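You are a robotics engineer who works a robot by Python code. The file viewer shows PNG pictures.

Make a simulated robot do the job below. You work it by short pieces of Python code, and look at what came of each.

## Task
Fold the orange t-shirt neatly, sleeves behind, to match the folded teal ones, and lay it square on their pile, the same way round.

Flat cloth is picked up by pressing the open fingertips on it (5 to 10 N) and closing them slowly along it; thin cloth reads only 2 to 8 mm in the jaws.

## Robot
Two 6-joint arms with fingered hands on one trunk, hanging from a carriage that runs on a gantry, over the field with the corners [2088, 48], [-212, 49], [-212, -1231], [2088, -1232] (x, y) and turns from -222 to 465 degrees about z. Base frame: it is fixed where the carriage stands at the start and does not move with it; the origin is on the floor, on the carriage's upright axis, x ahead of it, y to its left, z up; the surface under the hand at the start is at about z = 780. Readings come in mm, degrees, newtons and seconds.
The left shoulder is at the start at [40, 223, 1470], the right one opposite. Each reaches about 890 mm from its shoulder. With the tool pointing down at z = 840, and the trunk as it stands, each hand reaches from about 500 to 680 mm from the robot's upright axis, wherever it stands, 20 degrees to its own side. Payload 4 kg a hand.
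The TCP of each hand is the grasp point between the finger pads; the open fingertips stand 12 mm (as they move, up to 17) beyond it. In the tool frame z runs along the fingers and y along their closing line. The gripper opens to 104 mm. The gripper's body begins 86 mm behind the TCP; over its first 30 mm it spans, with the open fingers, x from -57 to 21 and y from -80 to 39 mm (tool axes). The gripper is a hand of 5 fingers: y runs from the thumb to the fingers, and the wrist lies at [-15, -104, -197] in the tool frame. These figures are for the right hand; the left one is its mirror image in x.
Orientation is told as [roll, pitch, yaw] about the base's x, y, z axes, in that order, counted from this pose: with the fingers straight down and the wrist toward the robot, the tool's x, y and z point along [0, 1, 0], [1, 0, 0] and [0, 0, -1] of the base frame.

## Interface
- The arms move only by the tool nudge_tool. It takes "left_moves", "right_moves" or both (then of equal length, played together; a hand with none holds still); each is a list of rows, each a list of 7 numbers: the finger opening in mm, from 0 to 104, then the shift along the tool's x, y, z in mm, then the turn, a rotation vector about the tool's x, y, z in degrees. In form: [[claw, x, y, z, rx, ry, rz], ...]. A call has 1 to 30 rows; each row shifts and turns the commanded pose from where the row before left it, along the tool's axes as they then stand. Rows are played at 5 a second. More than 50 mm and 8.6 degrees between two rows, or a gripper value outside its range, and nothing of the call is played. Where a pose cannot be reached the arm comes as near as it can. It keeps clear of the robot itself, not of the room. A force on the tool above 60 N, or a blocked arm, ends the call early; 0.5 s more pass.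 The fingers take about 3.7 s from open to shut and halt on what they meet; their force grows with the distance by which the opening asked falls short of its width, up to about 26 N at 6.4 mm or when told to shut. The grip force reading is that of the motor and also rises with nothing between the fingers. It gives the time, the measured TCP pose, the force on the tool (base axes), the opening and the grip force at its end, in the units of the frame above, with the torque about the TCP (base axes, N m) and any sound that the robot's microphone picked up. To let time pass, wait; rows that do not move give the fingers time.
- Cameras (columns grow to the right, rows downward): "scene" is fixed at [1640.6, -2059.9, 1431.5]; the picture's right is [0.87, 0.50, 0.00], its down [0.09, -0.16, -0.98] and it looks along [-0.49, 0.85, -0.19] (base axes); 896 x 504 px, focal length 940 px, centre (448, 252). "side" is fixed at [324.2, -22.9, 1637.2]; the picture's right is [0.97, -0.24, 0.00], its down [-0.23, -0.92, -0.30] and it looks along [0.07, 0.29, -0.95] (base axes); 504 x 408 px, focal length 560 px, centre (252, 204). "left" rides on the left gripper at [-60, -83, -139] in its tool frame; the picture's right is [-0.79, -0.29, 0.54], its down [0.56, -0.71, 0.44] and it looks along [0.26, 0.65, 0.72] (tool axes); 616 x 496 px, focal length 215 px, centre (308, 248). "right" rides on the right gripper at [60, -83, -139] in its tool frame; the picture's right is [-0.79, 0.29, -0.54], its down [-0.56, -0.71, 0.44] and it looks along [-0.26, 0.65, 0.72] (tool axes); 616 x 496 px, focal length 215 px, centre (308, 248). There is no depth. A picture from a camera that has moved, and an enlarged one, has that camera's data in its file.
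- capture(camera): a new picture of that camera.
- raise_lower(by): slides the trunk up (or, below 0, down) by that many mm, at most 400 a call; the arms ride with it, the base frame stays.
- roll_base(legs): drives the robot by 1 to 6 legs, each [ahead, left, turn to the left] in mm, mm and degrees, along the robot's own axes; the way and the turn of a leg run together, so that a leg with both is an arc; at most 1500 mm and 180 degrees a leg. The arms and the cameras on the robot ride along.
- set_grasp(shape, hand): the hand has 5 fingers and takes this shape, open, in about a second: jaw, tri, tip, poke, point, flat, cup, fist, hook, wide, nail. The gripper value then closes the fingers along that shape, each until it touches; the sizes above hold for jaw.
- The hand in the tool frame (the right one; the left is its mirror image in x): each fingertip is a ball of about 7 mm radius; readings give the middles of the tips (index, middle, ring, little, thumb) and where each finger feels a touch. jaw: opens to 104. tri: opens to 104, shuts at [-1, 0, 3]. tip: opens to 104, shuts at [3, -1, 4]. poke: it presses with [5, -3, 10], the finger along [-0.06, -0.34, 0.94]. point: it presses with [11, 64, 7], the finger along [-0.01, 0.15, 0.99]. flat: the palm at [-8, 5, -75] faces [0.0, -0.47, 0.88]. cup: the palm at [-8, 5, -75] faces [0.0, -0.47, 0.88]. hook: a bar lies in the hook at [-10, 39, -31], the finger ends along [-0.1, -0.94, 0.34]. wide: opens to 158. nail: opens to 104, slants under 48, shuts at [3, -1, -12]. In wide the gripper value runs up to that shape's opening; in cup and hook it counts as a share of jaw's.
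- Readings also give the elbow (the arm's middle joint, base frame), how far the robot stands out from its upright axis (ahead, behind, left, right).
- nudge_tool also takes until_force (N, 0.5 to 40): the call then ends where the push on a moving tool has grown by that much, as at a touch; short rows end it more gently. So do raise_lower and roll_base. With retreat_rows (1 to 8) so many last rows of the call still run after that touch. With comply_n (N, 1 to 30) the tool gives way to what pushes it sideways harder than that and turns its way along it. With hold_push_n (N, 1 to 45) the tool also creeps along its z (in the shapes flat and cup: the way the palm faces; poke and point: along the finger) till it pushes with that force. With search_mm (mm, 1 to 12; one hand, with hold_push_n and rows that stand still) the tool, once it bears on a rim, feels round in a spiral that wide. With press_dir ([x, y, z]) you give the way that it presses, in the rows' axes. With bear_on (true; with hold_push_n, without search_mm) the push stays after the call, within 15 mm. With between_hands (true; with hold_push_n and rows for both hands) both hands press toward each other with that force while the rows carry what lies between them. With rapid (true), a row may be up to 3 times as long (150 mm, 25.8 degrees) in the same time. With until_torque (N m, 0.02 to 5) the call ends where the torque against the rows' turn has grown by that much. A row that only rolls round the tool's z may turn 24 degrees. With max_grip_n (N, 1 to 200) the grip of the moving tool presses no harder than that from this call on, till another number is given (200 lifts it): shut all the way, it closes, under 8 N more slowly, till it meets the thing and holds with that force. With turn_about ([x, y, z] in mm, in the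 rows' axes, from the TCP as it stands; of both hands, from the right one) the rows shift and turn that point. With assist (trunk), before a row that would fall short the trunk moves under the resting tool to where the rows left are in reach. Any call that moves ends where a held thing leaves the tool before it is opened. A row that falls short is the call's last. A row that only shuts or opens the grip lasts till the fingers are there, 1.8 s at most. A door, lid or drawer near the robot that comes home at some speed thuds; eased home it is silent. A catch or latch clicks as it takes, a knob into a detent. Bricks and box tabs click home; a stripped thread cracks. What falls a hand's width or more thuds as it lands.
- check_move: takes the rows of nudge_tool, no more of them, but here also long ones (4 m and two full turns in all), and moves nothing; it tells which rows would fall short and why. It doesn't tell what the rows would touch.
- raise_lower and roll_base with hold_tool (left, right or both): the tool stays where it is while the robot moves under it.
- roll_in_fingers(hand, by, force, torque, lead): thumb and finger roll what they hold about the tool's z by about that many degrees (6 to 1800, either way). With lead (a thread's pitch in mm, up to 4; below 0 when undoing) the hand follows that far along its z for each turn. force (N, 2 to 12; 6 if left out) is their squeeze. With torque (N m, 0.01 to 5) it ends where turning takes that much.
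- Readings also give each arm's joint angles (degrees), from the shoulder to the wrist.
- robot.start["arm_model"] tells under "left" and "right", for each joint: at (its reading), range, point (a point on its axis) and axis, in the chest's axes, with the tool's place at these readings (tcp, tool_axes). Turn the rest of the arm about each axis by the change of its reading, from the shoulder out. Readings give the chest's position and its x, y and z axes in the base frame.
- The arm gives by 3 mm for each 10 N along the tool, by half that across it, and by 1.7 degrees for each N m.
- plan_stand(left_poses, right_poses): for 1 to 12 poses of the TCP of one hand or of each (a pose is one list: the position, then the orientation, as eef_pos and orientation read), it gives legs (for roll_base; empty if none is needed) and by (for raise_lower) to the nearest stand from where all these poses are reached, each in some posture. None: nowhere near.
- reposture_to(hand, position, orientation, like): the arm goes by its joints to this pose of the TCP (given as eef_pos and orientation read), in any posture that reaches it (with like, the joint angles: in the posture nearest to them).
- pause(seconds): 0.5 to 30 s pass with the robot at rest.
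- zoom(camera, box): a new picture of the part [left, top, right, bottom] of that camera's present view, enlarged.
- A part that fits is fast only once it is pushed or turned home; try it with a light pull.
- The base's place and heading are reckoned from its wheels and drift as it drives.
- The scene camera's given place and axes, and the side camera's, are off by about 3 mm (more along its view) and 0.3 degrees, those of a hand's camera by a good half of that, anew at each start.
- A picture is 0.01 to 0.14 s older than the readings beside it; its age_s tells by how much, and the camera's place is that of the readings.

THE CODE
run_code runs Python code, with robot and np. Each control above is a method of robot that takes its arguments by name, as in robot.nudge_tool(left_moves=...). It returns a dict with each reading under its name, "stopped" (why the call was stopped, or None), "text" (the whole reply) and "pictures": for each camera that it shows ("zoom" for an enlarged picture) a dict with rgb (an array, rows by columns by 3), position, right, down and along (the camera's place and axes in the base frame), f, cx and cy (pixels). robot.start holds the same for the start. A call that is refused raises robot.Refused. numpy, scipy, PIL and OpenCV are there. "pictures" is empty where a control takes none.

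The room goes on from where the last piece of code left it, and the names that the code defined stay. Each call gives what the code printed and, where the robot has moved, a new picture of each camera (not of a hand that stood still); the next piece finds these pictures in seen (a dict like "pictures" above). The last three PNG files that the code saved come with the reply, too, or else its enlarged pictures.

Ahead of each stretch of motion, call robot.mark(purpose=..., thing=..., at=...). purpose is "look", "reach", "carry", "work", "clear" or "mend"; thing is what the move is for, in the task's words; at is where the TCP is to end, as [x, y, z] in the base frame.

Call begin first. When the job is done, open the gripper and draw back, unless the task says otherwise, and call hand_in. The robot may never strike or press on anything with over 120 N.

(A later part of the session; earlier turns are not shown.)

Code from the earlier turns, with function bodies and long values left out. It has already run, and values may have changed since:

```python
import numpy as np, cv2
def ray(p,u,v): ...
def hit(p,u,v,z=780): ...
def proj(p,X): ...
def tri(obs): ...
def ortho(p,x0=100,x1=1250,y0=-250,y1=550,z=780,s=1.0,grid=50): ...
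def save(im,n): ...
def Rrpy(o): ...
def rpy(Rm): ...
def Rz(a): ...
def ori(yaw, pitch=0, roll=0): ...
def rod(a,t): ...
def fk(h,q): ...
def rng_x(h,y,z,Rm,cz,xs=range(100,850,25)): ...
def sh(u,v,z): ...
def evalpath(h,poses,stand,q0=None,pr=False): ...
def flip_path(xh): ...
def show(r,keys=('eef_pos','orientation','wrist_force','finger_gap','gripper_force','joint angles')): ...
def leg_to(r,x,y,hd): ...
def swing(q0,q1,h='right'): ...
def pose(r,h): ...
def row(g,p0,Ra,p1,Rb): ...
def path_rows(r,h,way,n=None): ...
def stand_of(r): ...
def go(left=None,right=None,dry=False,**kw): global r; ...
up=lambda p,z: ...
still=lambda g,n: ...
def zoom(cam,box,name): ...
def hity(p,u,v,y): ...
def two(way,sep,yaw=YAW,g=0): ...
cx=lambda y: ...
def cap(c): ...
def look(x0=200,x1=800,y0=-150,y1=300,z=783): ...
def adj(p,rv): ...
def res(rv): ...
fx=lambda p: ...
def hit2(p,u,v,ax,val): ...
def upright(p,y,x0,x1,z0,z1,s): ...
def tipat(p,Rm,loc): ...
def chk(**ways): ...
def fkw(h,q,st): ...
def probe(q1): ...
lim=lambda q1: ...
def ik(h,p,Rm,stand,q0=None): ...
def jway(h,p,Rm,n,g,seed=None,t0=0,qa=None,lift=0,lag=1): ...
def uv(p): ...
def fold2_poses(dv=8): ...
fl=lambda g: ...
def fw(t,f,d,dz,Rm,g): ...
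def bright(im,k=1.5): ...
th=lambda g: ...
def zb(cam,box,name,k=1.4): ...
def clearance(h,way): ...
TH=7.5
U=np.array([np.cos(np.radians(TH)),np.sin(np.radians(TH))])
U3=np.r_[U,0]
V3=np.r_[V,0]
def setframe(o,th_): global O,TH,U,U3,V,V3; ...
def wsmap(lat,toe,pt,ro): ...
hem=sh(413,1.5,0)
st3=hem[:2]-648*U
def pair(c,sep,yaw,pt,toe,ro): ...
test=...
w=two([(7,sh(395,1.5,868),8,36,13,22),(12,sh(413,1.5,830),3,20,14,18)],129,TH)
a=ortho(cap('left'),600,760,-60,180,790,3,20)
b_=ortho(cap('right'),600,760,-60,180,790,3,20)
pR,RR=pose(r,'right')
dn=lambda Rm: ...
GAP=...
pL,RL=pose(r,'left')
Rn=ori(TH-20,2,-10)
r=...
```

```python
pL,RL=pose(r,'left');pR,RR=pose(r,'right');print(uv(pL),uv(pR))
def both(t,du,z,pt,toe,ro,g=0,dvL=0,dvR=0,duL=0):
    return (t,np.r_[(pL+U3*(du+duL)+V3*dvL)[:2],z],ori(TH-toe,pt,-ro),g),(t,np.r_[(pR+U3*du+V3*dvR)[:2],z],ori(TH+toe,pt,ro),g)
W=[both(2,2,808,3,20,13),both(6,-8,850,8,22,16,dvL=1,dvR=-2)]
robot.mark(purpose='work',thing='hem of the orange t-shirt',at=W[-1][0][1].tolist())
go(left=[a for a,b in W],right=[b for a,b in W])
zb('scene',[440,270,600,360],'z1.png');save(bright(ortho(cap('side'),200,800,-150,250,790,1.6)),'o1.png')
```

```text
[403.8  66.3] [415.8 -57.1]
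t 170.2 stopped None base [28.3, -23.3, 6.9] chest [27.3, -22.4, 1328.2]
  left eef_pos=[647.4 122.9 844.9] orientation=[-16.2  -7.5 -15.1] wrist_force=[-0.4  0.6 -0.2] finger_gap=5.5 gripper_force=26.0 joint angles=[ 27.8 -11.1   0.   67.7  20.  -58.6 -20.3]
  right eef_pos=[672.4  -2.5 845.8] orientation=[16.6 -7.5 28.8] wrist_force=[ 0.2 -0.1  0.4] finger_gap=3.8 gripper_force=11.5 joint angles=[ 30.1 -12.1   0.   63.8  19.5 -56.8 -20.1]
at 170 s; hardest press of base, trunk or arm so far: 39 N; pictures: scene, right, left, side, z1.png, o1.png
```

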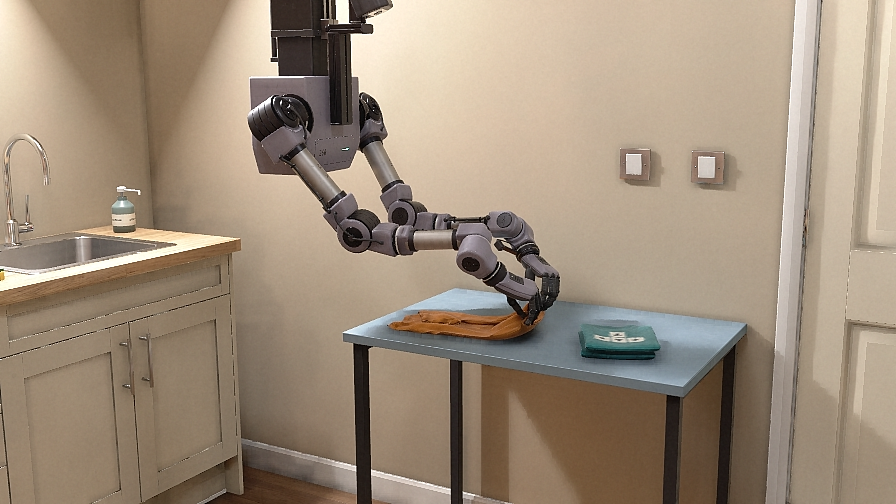

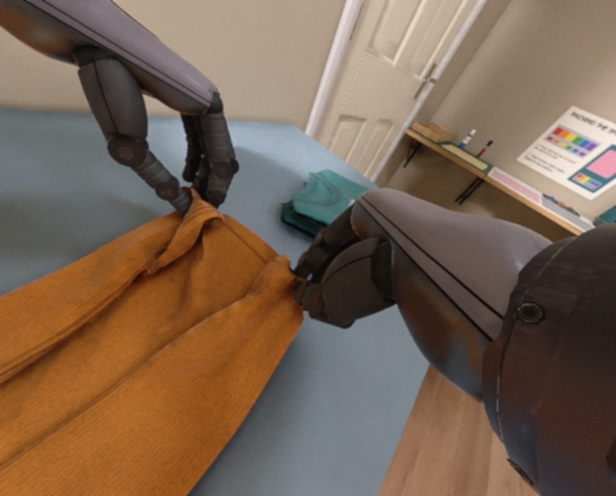

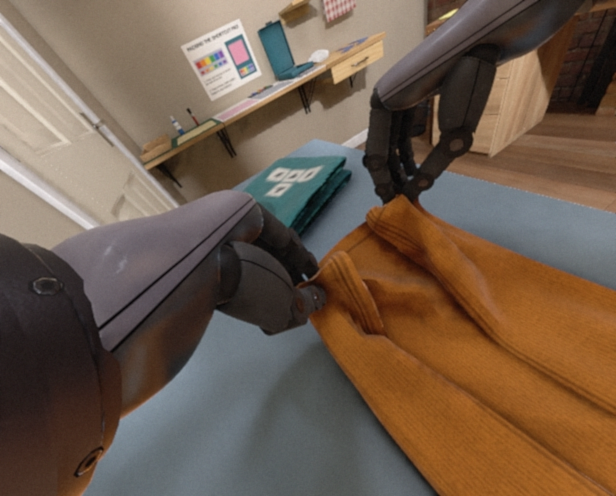

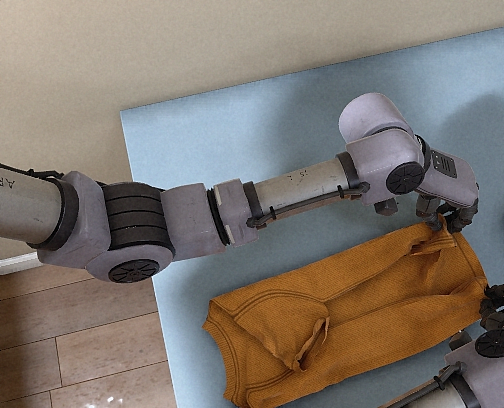

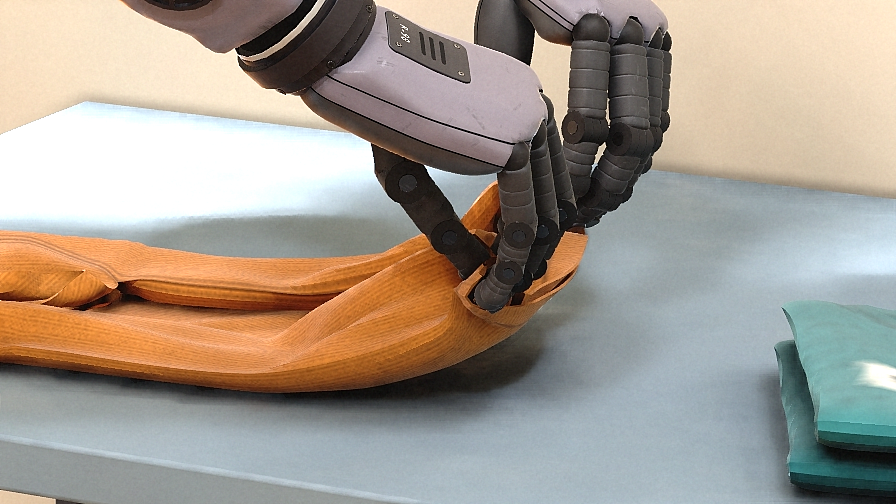

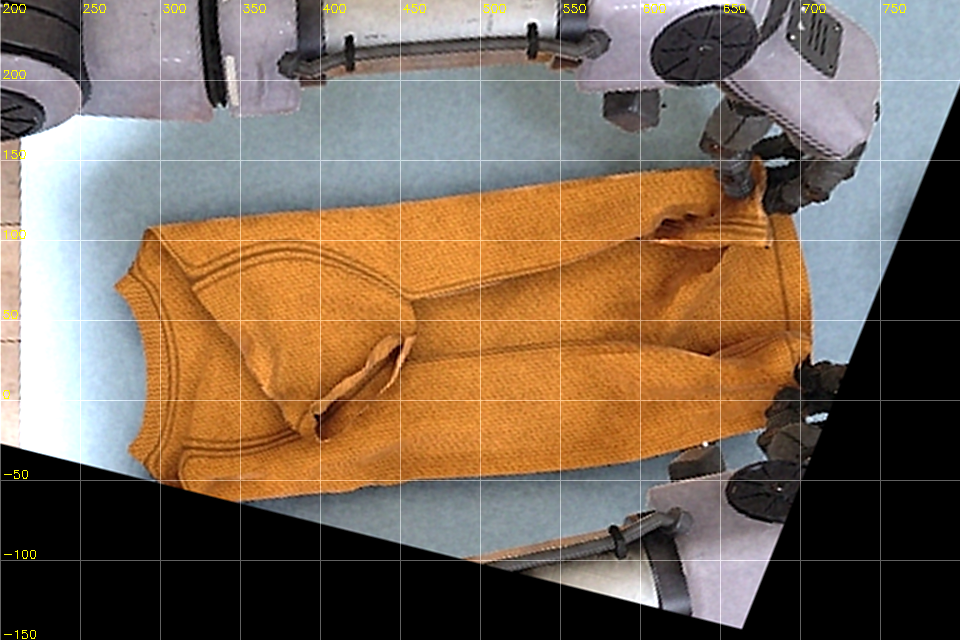

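```python
setframe((275.5,19.5),5.4)
pL,RL=pose(r,'left');pR,RR=pose(r,'right');print(uv(pL),uv(pR))
def hands(W): return dict(left=[(t,sh(u,vL,z),ori(TH-toe,pt,-ro),g) for t,u,du,vL,vR,z,pt,toe,ro,g in W],right=[(t,sh(u+du,vR,z),ori(TH+toe,pt,ro),g) for t,u,du,vL,vR,z,pt,toe,ro,g in W])
w=hands([(4,364,12,67,-62,890,12,25,20,0),(8,338,12,67,-62,930,17,28,22,0)])
go(**w,dry=True)
robot.mark(purpose='work',thing='hem of the orange t-shirt',at=sh(55,67,822).tolist())
if go(**w):
    r=robot.roll_base(legs=[[-185,5,0]]);show(r)
    print(uv(r['left_eef_pos']),uv(r['right_eef_pos']))
zb('scene',[370,250,570,360],'z1.png')
```

```text
[380.   67.9] [393.1 -59.3]
left max step 12.2 1.9 (np.float64(4.1), 61, 3)
right max step 12.1 1.6 (np.float64(2.5), 59, 4)
CHECK: every row is in reach
left fingertips at the last pose, as now bent (base frame): [[614.0, 106.0, 934.0], [621.0, 120.0, 927.0], [622.0, 137.0, 922.0], [631.0, 158.0, 927.0], [602.0, 118.0, 929.0]]
right fingertips at the last pose, as now bent (base frame): [[635.0, 3.0, 931.0], [643.0, -9.0, 925.0], [649.0, -25.0, 920.0], [660.0, -43.0, 926.0], [630.0, -9.0, 929.0]]
t 172.5 stopped None base [28.3, -23.3, 6.9] chest [27.2, -22.4, 1328.2]
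  left eef_pos=[605.  118.2 930.5] orientation=[-22.1 -17.  -22.8] wrist_force=[ 0.   0.5 -0.5] finger_gap=5.5 gripper_force=25.4 joint angles=[ 20.7  -7.3   0.   91.6  35.9 -72.8 -23.3]
  right eef_pos=[629.6  -8.4 929.5] orientation=[ 22.  -16.9  33.5] wrist_force=[-0.1 -0.2  0.5] finger_gap=4.0 gripper_force=11.9 joint angles=[ 21.1 -10.1   0.   90.2  31.4 -70.1 -21.8]
t 174.4 stopped None base [-154.0, -41.0, 7.0] chest [-154.2, -39.9, 1328.2]
  left eef_pos=[423.1 102.7 930.4] orientation=[-22.1 -17.  -22.6] wrist_force=[ 0.   1.  -0.4] finger_gap=5.5 gripper_force=26.1 joint angles=[ 20.7  -7.3   0.   91.6  35.9 -72.8 -23.3]
  right eef_pos=[448.1 -23.6 929.4] orientation=[ 22.  -16.9  33.7] wrist_force=[ 0.3 -0.2  0.6] finger_gap=4.0 gripper_force=11.8 joint angles=[ 21.1 -10.1   0.   90.2  31.3 -70.1 -21.8]
[154.8  68.9] [167.8 -59.2]
at 174 s; hardest press of base, trunk or arm so far: 39 N; pictures: scene, right, left, side, z1.png
```

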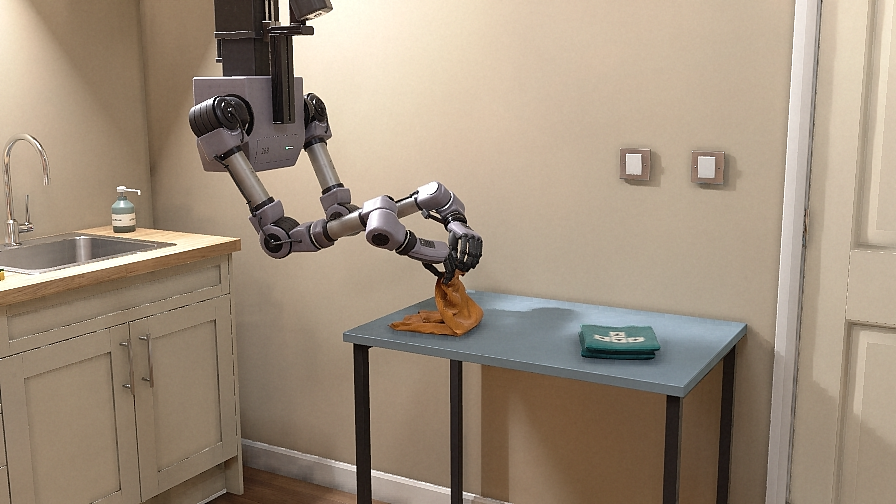

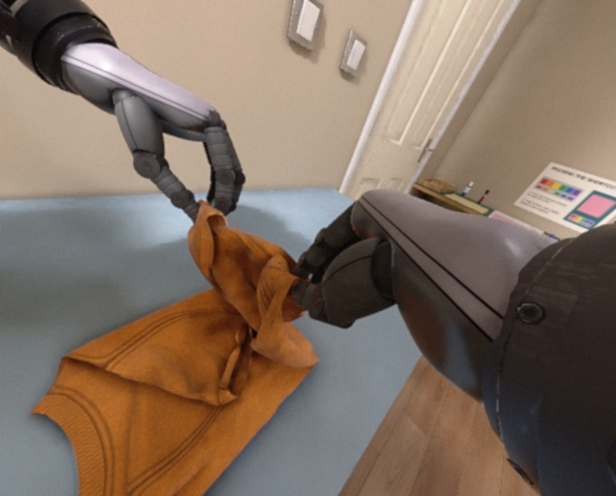

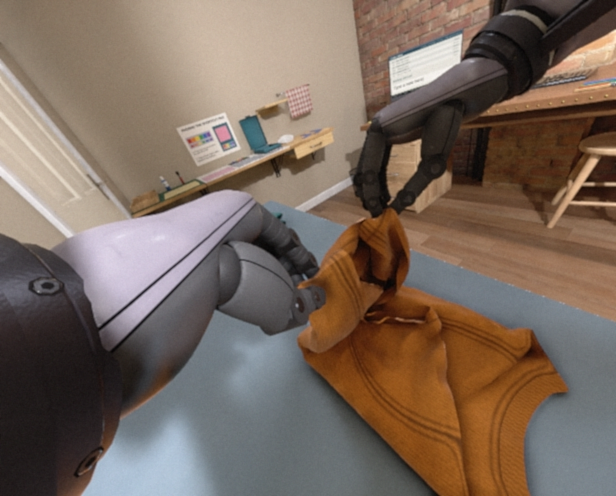

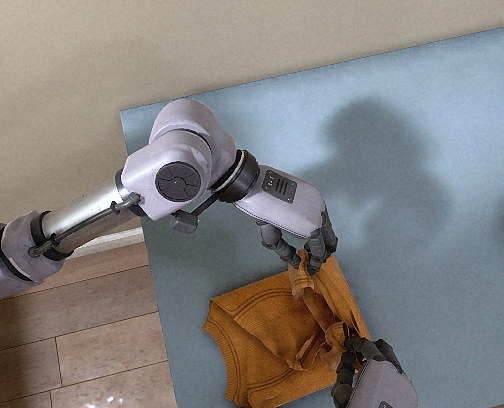

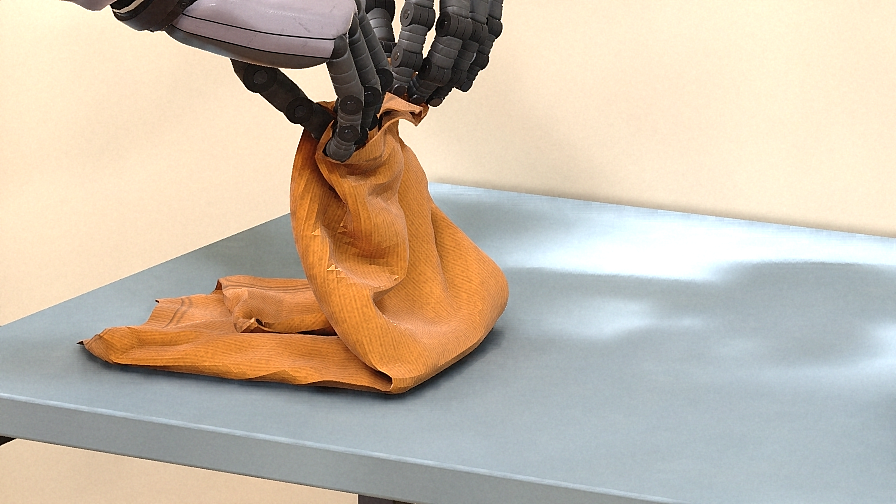

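```python
import inspect
for c in ['side','left','right']:
    save(cap(c)['rgb'] if False else cap(c)['rgb'], c+'.png')
```

```text
at 174 s; hardest press of base, trunk or arm so far: 39 N; pictures: side.png, left.png, right.png
```

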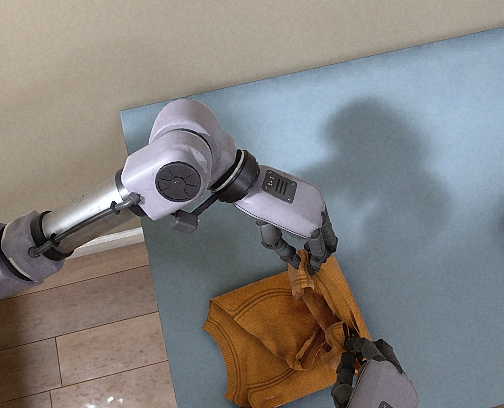

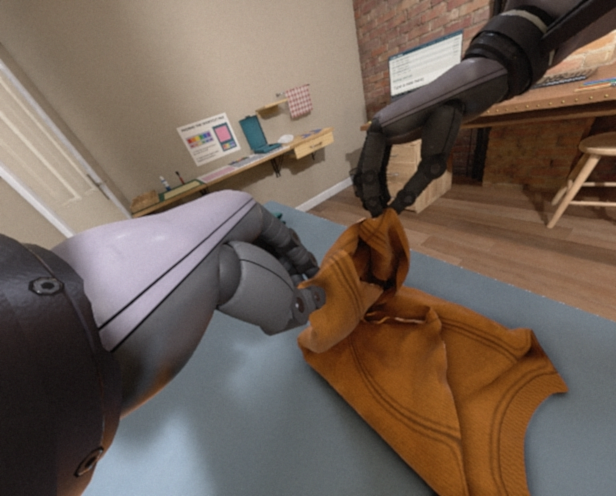

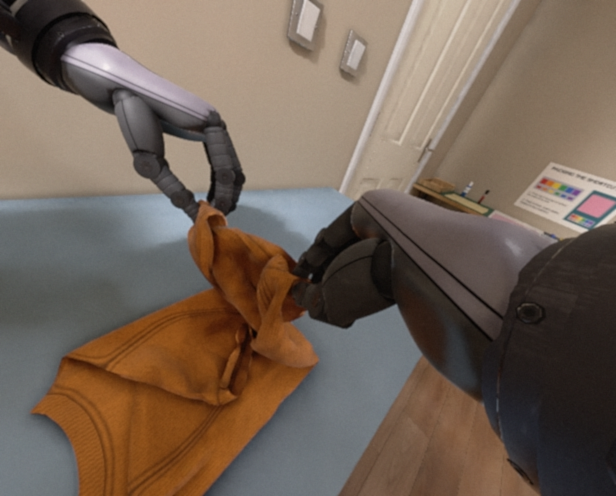

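```python
zb('left',[270,170,470,370],'a.png',1.5);zb('right',[160,180,360,380],'b.png',1.5);zb('side',[190,230,400,408],'c.png',1.5)
```

```text
at 174 s; hardest press of base, trunk or arm so far: 39 N; pictures: a.png, b.png, c.png
```

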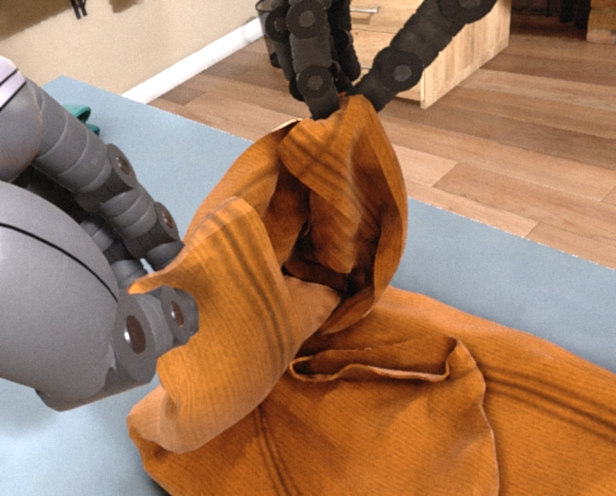

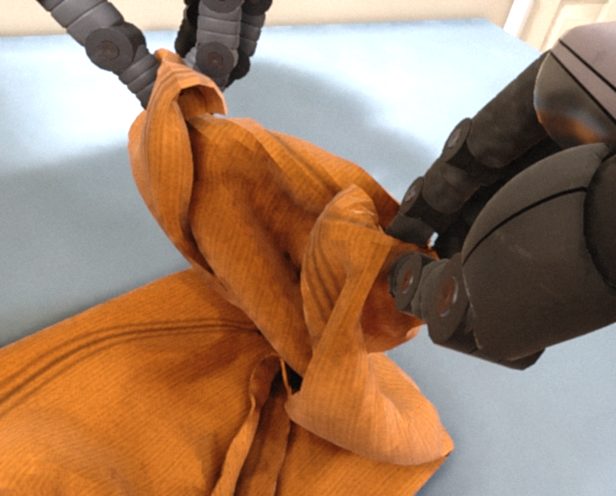

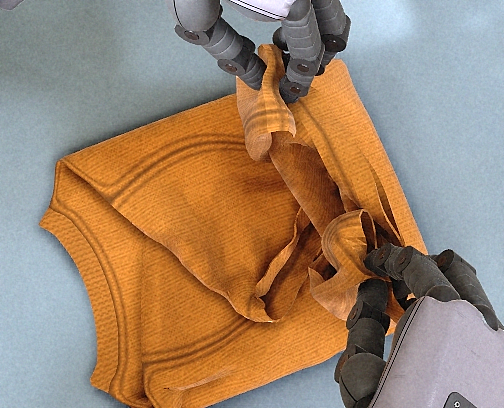

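```python
p=cap('scene');save(p['rgb'],'s.png');print(proj(p,np.array([430,40,860.])))
c=proj(p,np.array([430,40,860.]));zb('scene',[int(c[0]-75),int(c[1]-55),int(c[0]+75),int(c[1]+55)],'a.png',1.5)
```

```text
[447.  293.7]
at 174 s; hardest press of base, trunk or arm so far: 39 N; pictures: s.png, a.png
```

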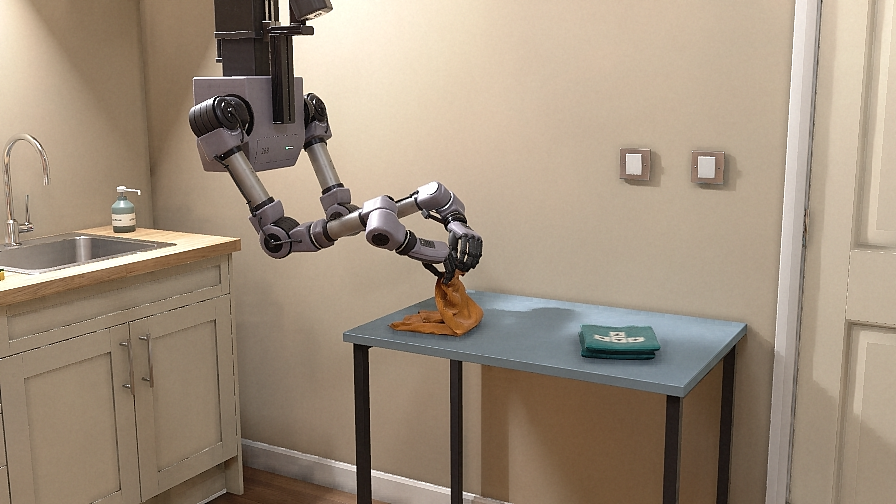

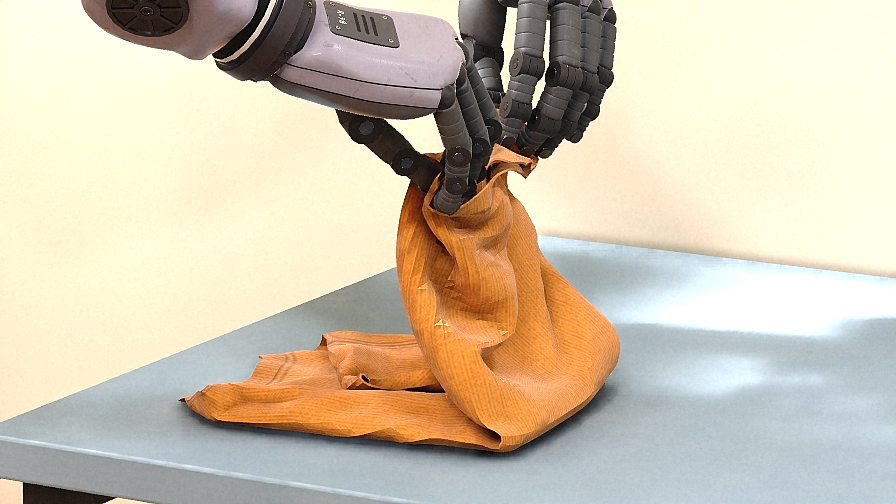

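```python
W=[(5,110,12,72,-65,898,24,27,19,0),(9,78,11,73,-68,860,31,26,16,0),(13,58,10,73,-69,828,37,26,14,0)]
go(**hands(W),dry=True)
```

```text
left max step 13.1 2.0 (np.float64(3.6), 43, 4)
right max step 13.3 2.0 (np.float64(-0.1), 41, 4)
CHECK: every row is in reach
left fingertips at the last pose, as now bent (base frame): [[335.0, 86.0, 834.0], [342.0, 101.0, 830.0], [344.0, 118.0, 826.0], [348.0, 139.0, 833.0], [324.0, 96.0, 826.0]]
right fingertips at the last pose, as now bent (base frame): [[355.0, -32.0, 833.0], [364.0, -45.0, 829.0], [369.0, -60.0, 825.0], [377.0, -80.0, 832.0], [349.0, -43.0, 828.0]]
at 174 s; hardest press of base, trunk or arm so far: 39 N; pictures: scene, side
```

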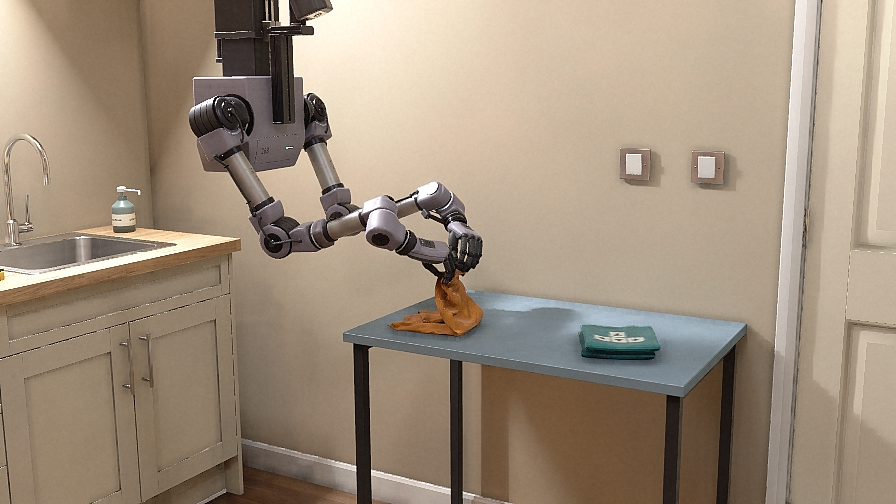

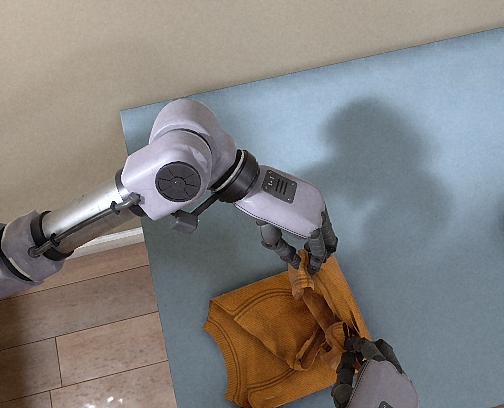

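```python
robot.mark(purpose='work',thing='orange t-shirt',at=[float(x) for x in sh(58,73,828)])
go(**hands(W))
zb('side',[190,230,400,408],'c.png',1.5)
c=proj(cap('scene'),np.array([400,40,830.]));zb('scene',[int(c[0]-75),int(c[1]-55),int(c[0]+75),int(c[1]+55)],'a.png',1.5)
```

```text
t 178.1 stopped None base [-154.5, -41.1, 7.0] chest [-154.6, -40.0, 1328.2]
  left eef_pos=[326.5  97.2 828.6] orientation=[-13.8 -37.  -20.8] wrist_force=[ 0.1  1.1 -0.2] finger_gap=3.8 gripper_force=26.4 joint angles=[ -5.7  -4.8   0.   99.1  59.4 -43.6 -57. ]
  right eef_pos=[349.2 -43.4 828.3] orientation=[ 14.2 -37.   31.2] wrist_force=[ 0.  -0.6  0.5] finger_gap=4.0 gripper_force=11.7 joint angles=[ -6.   -8.5   0.   98.8  54.9 -40.8 -55.8]
at 178 s; hardest press of base, trunk or arm so far: 39 N; pictures: scene, right, left, side, c.png, a.png
```

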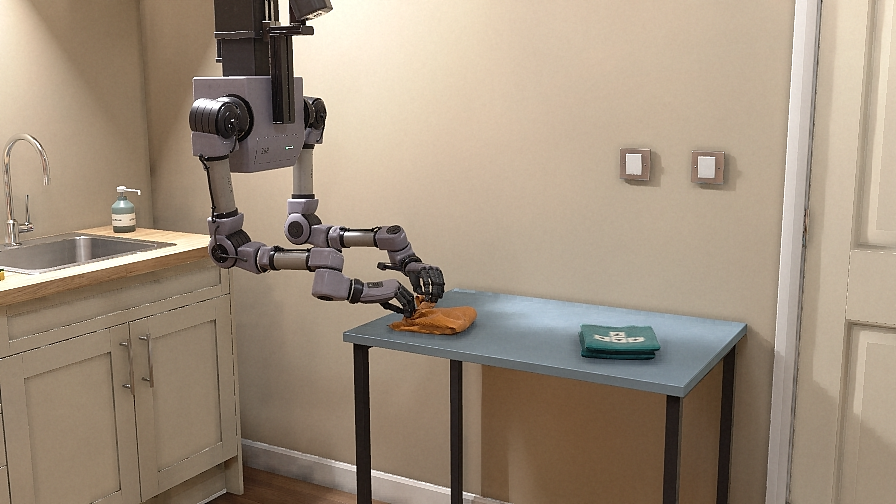

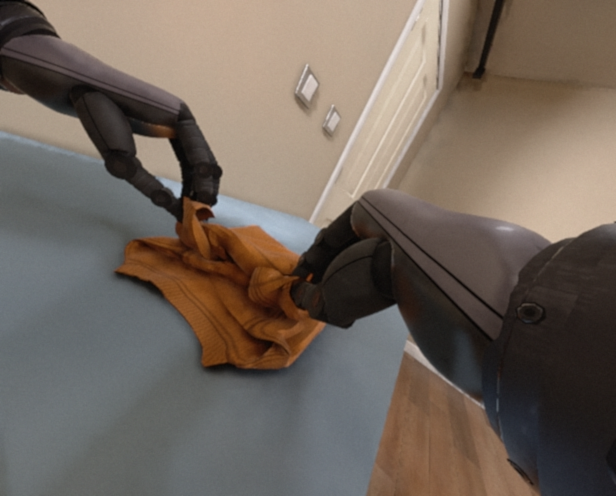

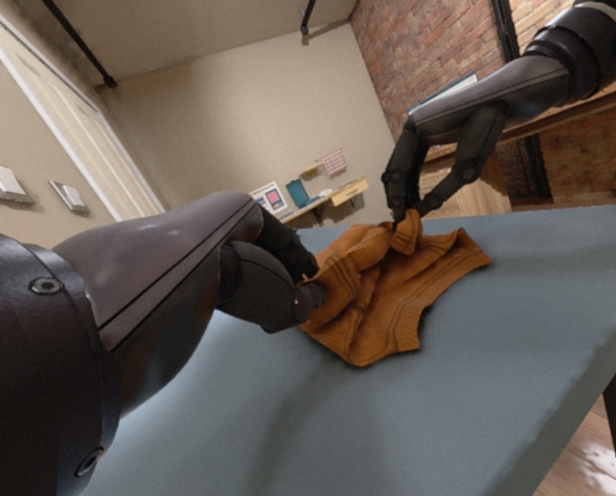

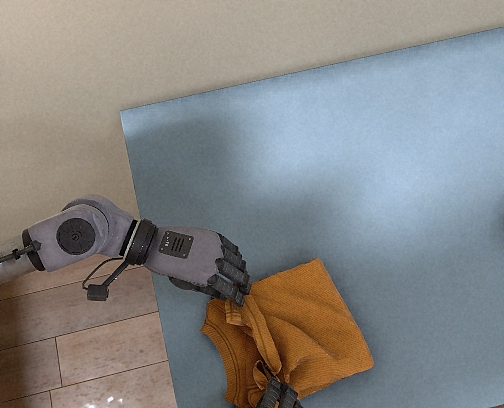

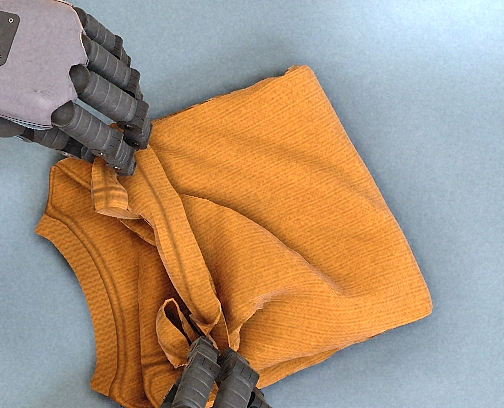

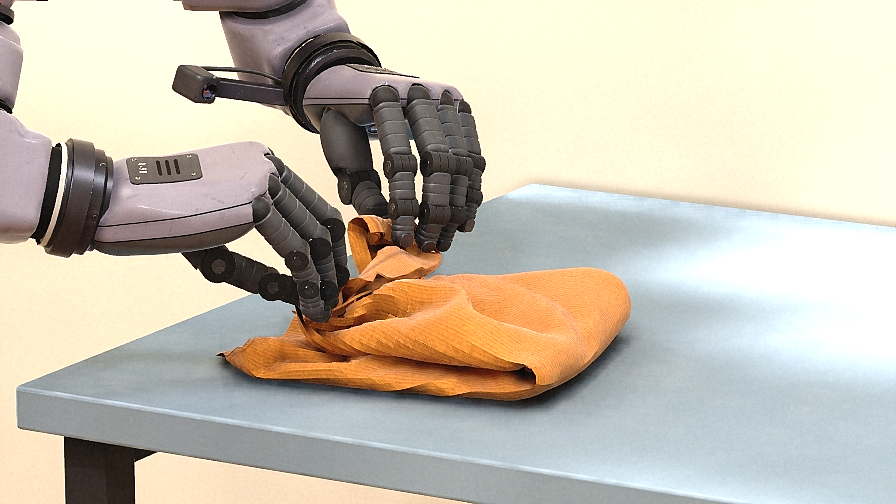

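```python
z=robot.zoom(camera='side',box=[190,230,400,408])['pictures']['zoom']
im=ortho(z,230,560,-110,170,795,3.0,50);save(bright(im,1.4),'o1.png')
for n,(u_,v_,zz) in dict(foldfar=(303,66,800),foldnear=(432,312,800),collarfar=(36,230,783),collarnear=(91,388,783),shfar=(52,166,783),hemmid=(170,250,820),hemL=(128,195,830),hemR=(200,325,820)).items():
    q=hit(z,u_,v_,zz);print(n,q.round(0),uv(q).round(0))
```

```text
foldfar [464. 127. 800.] [198.  90.]
foldnear [499. -43. 800.] [217. -83.]
collarfar [268.  68. 783.] [-3. 49.]
collarnear [281. -35. 783.] [  0. -55.]
shfar [287. 106. 783.] [20. 85.]
hemmid [349.  32. 820.] [74.  6.]
hemL [331.  70. 830.] [60. 45.]
hemR [355. -16. 820.] [ 76. -42.]
at 178 s; hardest press of base, trunk or arm so far: 39 N; pictures: o1.png
```

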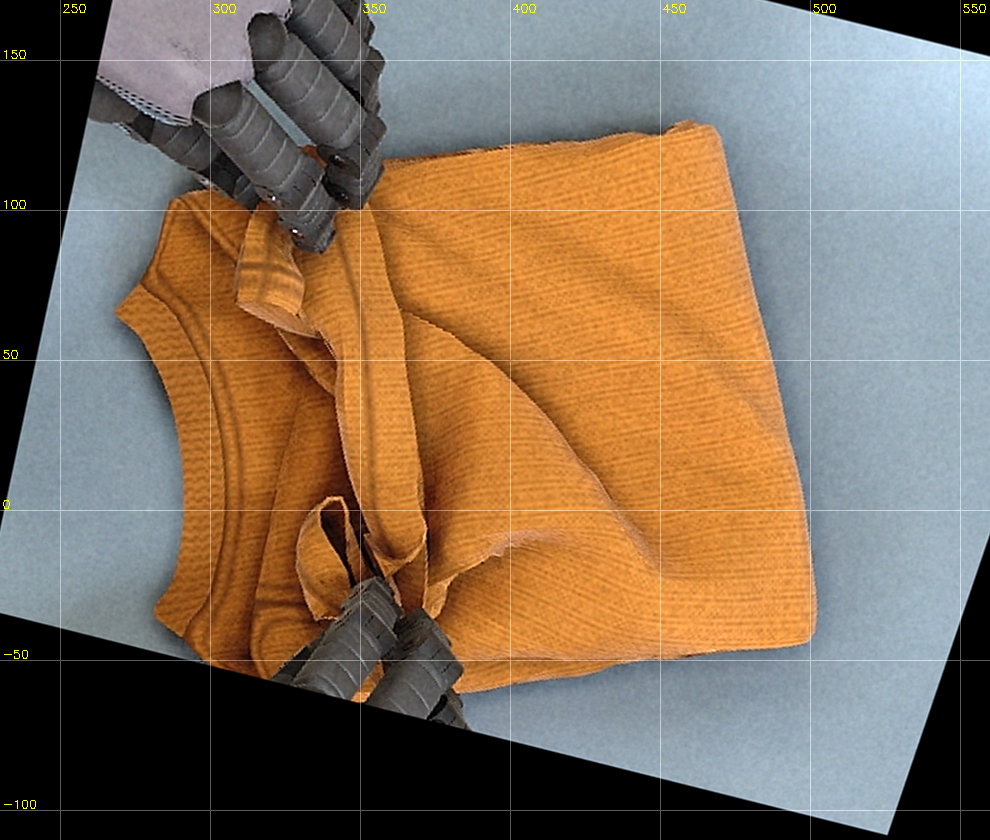

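```python
zb('left',[285,195,475,375],'a.png',1.7);zb('right',[140,185,340,375],'b.png',1.7)
c=proj(cap('scene'),np.array([380,20,815.]));zb('scene',[int(c[0]-45),int(c[1]-28),int(c[0]+45),int(c[1]+28)],'c.png',1.3)
```

```text
at 178 s; hardest press of base, trunk or arm so far: 39 N; pictures: a.png, b.png, c.png
```

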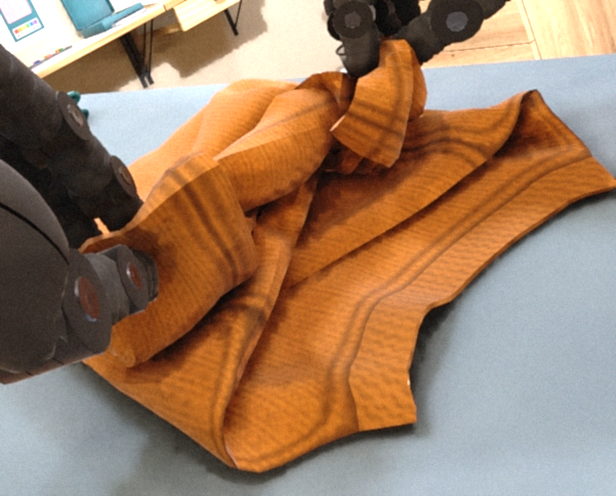

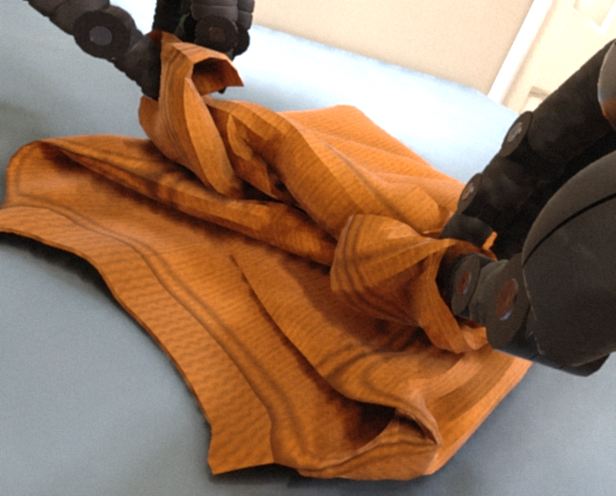

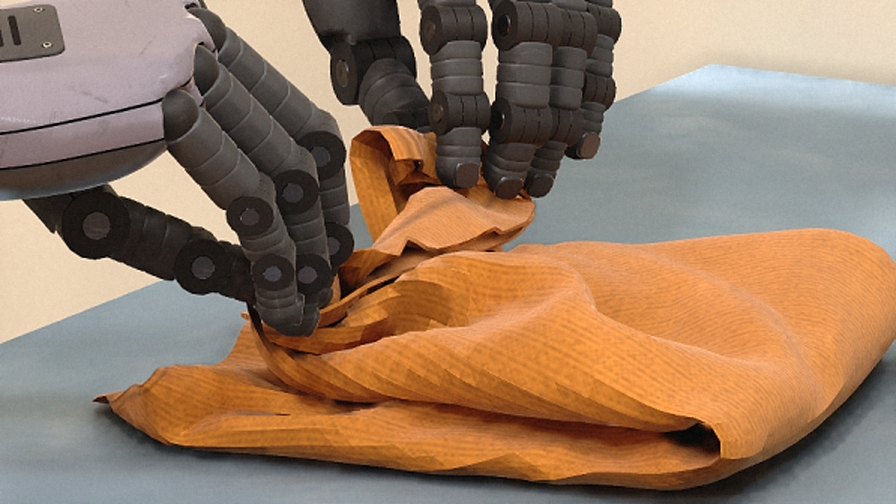

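```python
W=[(3,68,-1,74,-70,842,37,26,14,0),(7,88,-22,75,-72,838,37,26,14,0),(10,86,-22,75,-72,824,37,26,14,0)]
H=hands(W)
H['right']=[(t,sh(u,v,z),R,g) for (t,p,R,g),(u,v,z) in zip(H['right'],[(67,-70,829),(65,-72,828),(64,-72,824)])]
robot.mark(purpose='work',thing='orange t-shirt',at=[float(x) for x in sh(86,75,824)])
go(**H)
def top(x0=230,x1=560,y0=-110,y1=170,zz=795,name='o1.png'):
    z=robot.zoom(camera='side',box=[190,230,400,408])['pictures']['zoom']
    save(bright(ortho(z,x0,x1,y0,y1,zz,3.0,50),1.4),name);return z
def sc(p=(380,20,815.),w=45,name='c.png'):
    c=proj(cap('scene'),np.array(p,float));return zb('scene',[int(c[0]-w),int(c[1]-w*.6),int(c[0]+w),int(c[1]+w*.6)],name,1.3)
z=top();sc()
```

```text
t 180.6 stopped None base [-154.5, -41.0, 7.0] chest [-154.6, -39.9, 1328.2]
  left eef_pos=[353.9 102.6 824. ] orientation=[-13.8 -37.  -20.8] wrist_force=[-0.1  0.8 -0.9] finger_gap=3.8 gripper_force=25.9 joint angles=[ -0.9  -3.9   0.   93.4  60.8 -42.7 -57.9]
  right eef_pos=[346.6 -45.9 824. ] orientation=[ 14.2 -37.   31.3] wrist_force=[ 0.1 -0.5  0.3] finger_gap=4.0 gripper_force=12.4 joint angles=[ -6.4  -7.9   0.   98.5  56.1 -40.3 -56.7]
at 181 s; hardest press of base, trunk or arm so far: 39 N; pictures: scene, right, left, side, o1.png, c.png
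```

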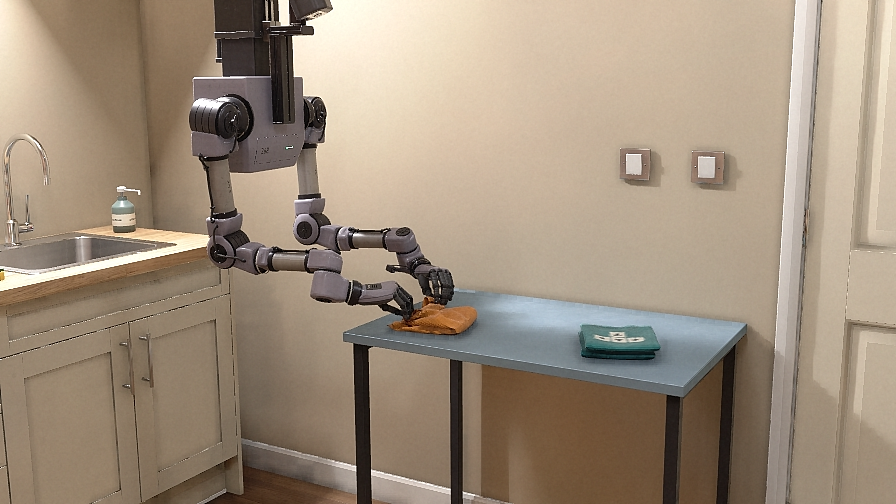

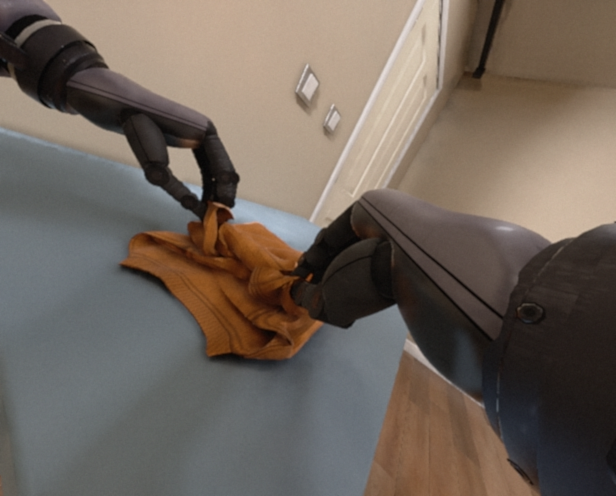

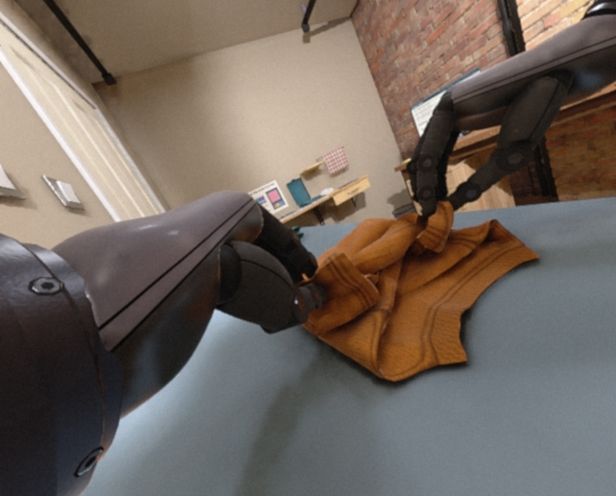

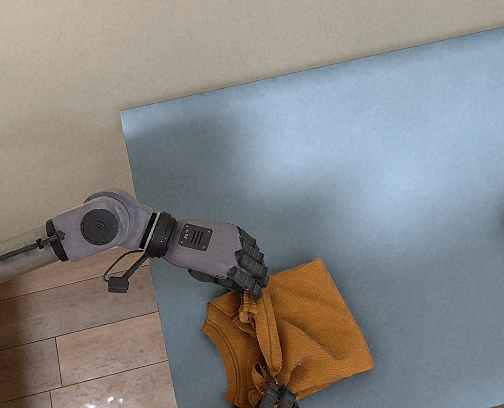

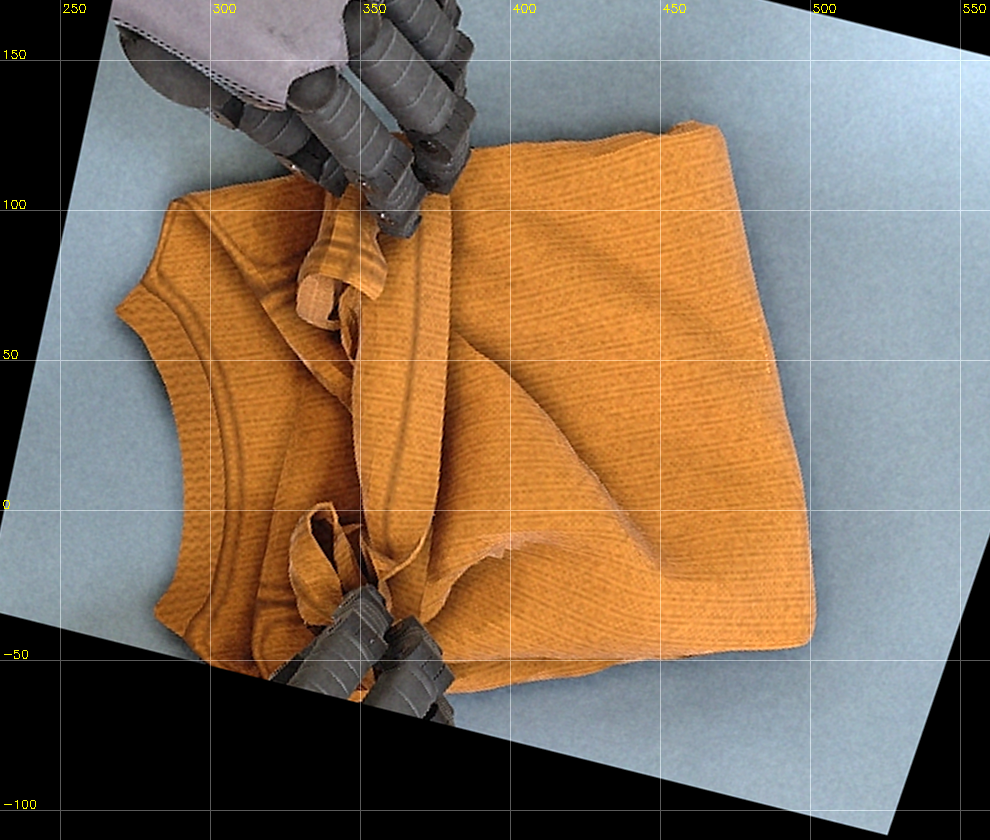

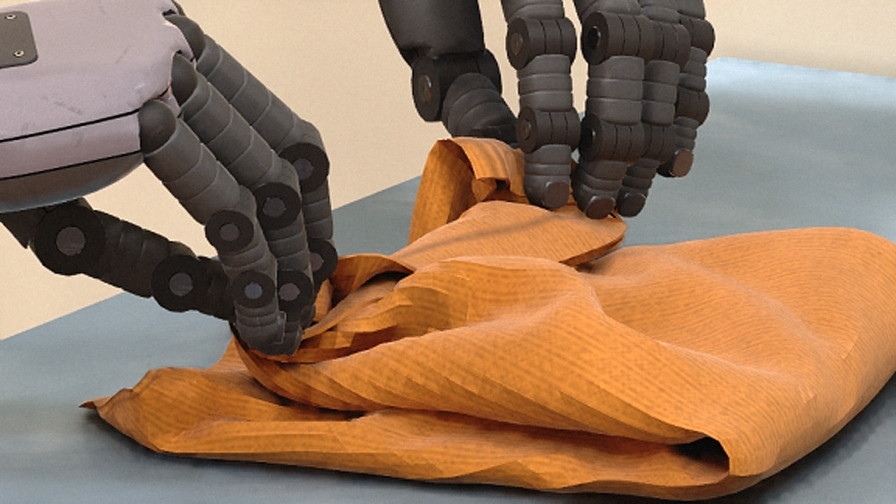

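```python
def LR(L,R,g=0):
    return dict(left=[(t,sh(u,v,z),ori(TH-toe,pt,-ro),g) for t,u,v,z,pt,toe,ro in L],right=[(t,sh(u,v,z),ori(TH+toe,pt,ro),g) for t,u,v,z,pt,toe,ro in R])
H=LR([(3,88,75,868,36,26,14),(7,135,77,918,33,26,15),(11,195,78,938,30,26,16),(14,215,78,922,30,26,16)],
     [(3,80,-73,866,36,26,14),(7,130,-77,922,33,26,15),(11,192,-80,950,30,26,16),(14,212,-80,946,30,26,16)])
if go(**H,dry=True) is False: pass
```

```text
left max step 19.5 0.8 (np.float64(4.1), 44, 4)
right max step 20.1 0.8 (np.float64(0.5), 42, 4)
CHECK: every row is in reach
left fingertips at the last pose, as now bent (base frame): [[491.0, 106.0, 925.0], [499.0, 121.0, 920.0], [498.0, 139.0, 917.0], [503.0, 159.0, 923.0], [480.0, 117.0, 920.0]]
right fingertips at the last pose, as now bent (base frame): [[499.0, -28.0, 950.0], [508.0, -41.0, 945.0], [513.0, -57.0, 942.0], [521.0, -76.0, 949.0], [493.0, -40.0, 946.0]]
at 184 s; hardest press of base, trunk or arm so far: 39 N; pictures: scene, side
```

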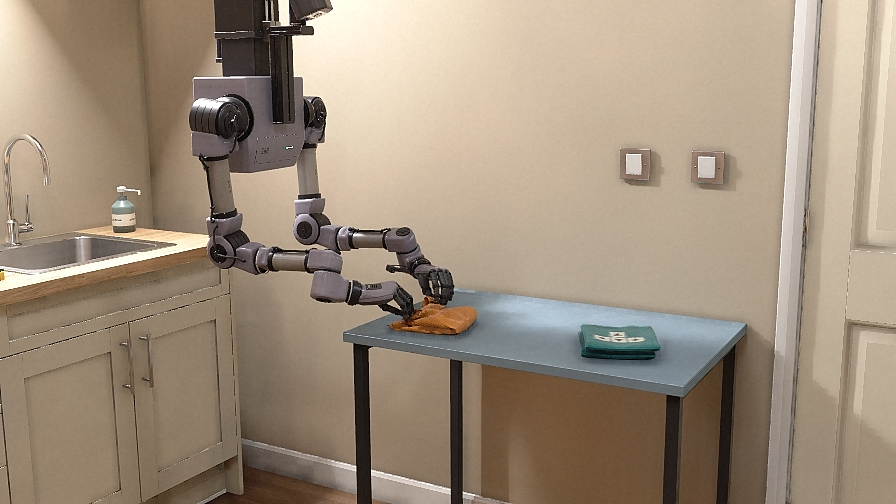

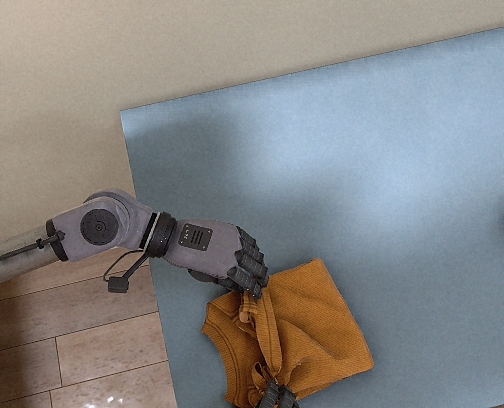

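```python
H=LR([(3,88,75,868,36,26,14),(7,135,76,918,33,26,15),(11,195,76,938,30,26,16),(14,218,76,924,30,26,16)],
     [(3,80,-73,866,36,26,14),(7,130,-75,922,33,26,15),(11,192,-77,950,30,26,16),(14,215,-77,946,30,26,16)])
robot.mark(purpose='mend',thing='orange t-shirt',at=[float(x) for x in sh(218,76,924)])
go(**H)
z=top();sc((440,20,860),65)
```

```text
t 187.5 stopped None base [-154.5, -41.0, 7.0] chest [-154.7, -39.9, 1328.2]
  left eef_pos=[486.3 116.6 923.5] orientation=[-16.6 -29.9 -19.9] wrist_force=[ 0.   0.9 -0.1] finger_gap=3.5 gripper_force=25.8 joint angles=[ 23.8  -5.7   0.   81.   43.1 -53.4 -35.6]
  right eef_pos=[495.9 -36.8 946.6] orientation=[ 15.5 -30.1  31.6] wrist_force=[-0.1 -0.7  0.5] finger_gap=4.0 gripper_force=12.1 joint angles=[ 21.1  -8.1   0.   88.4  35.9 -54.9 -30.2]
at 188 s; hardest press of base, trunk or arm so far: 39 N; pictures: scene, right, left, side, o1.png, c.png
```

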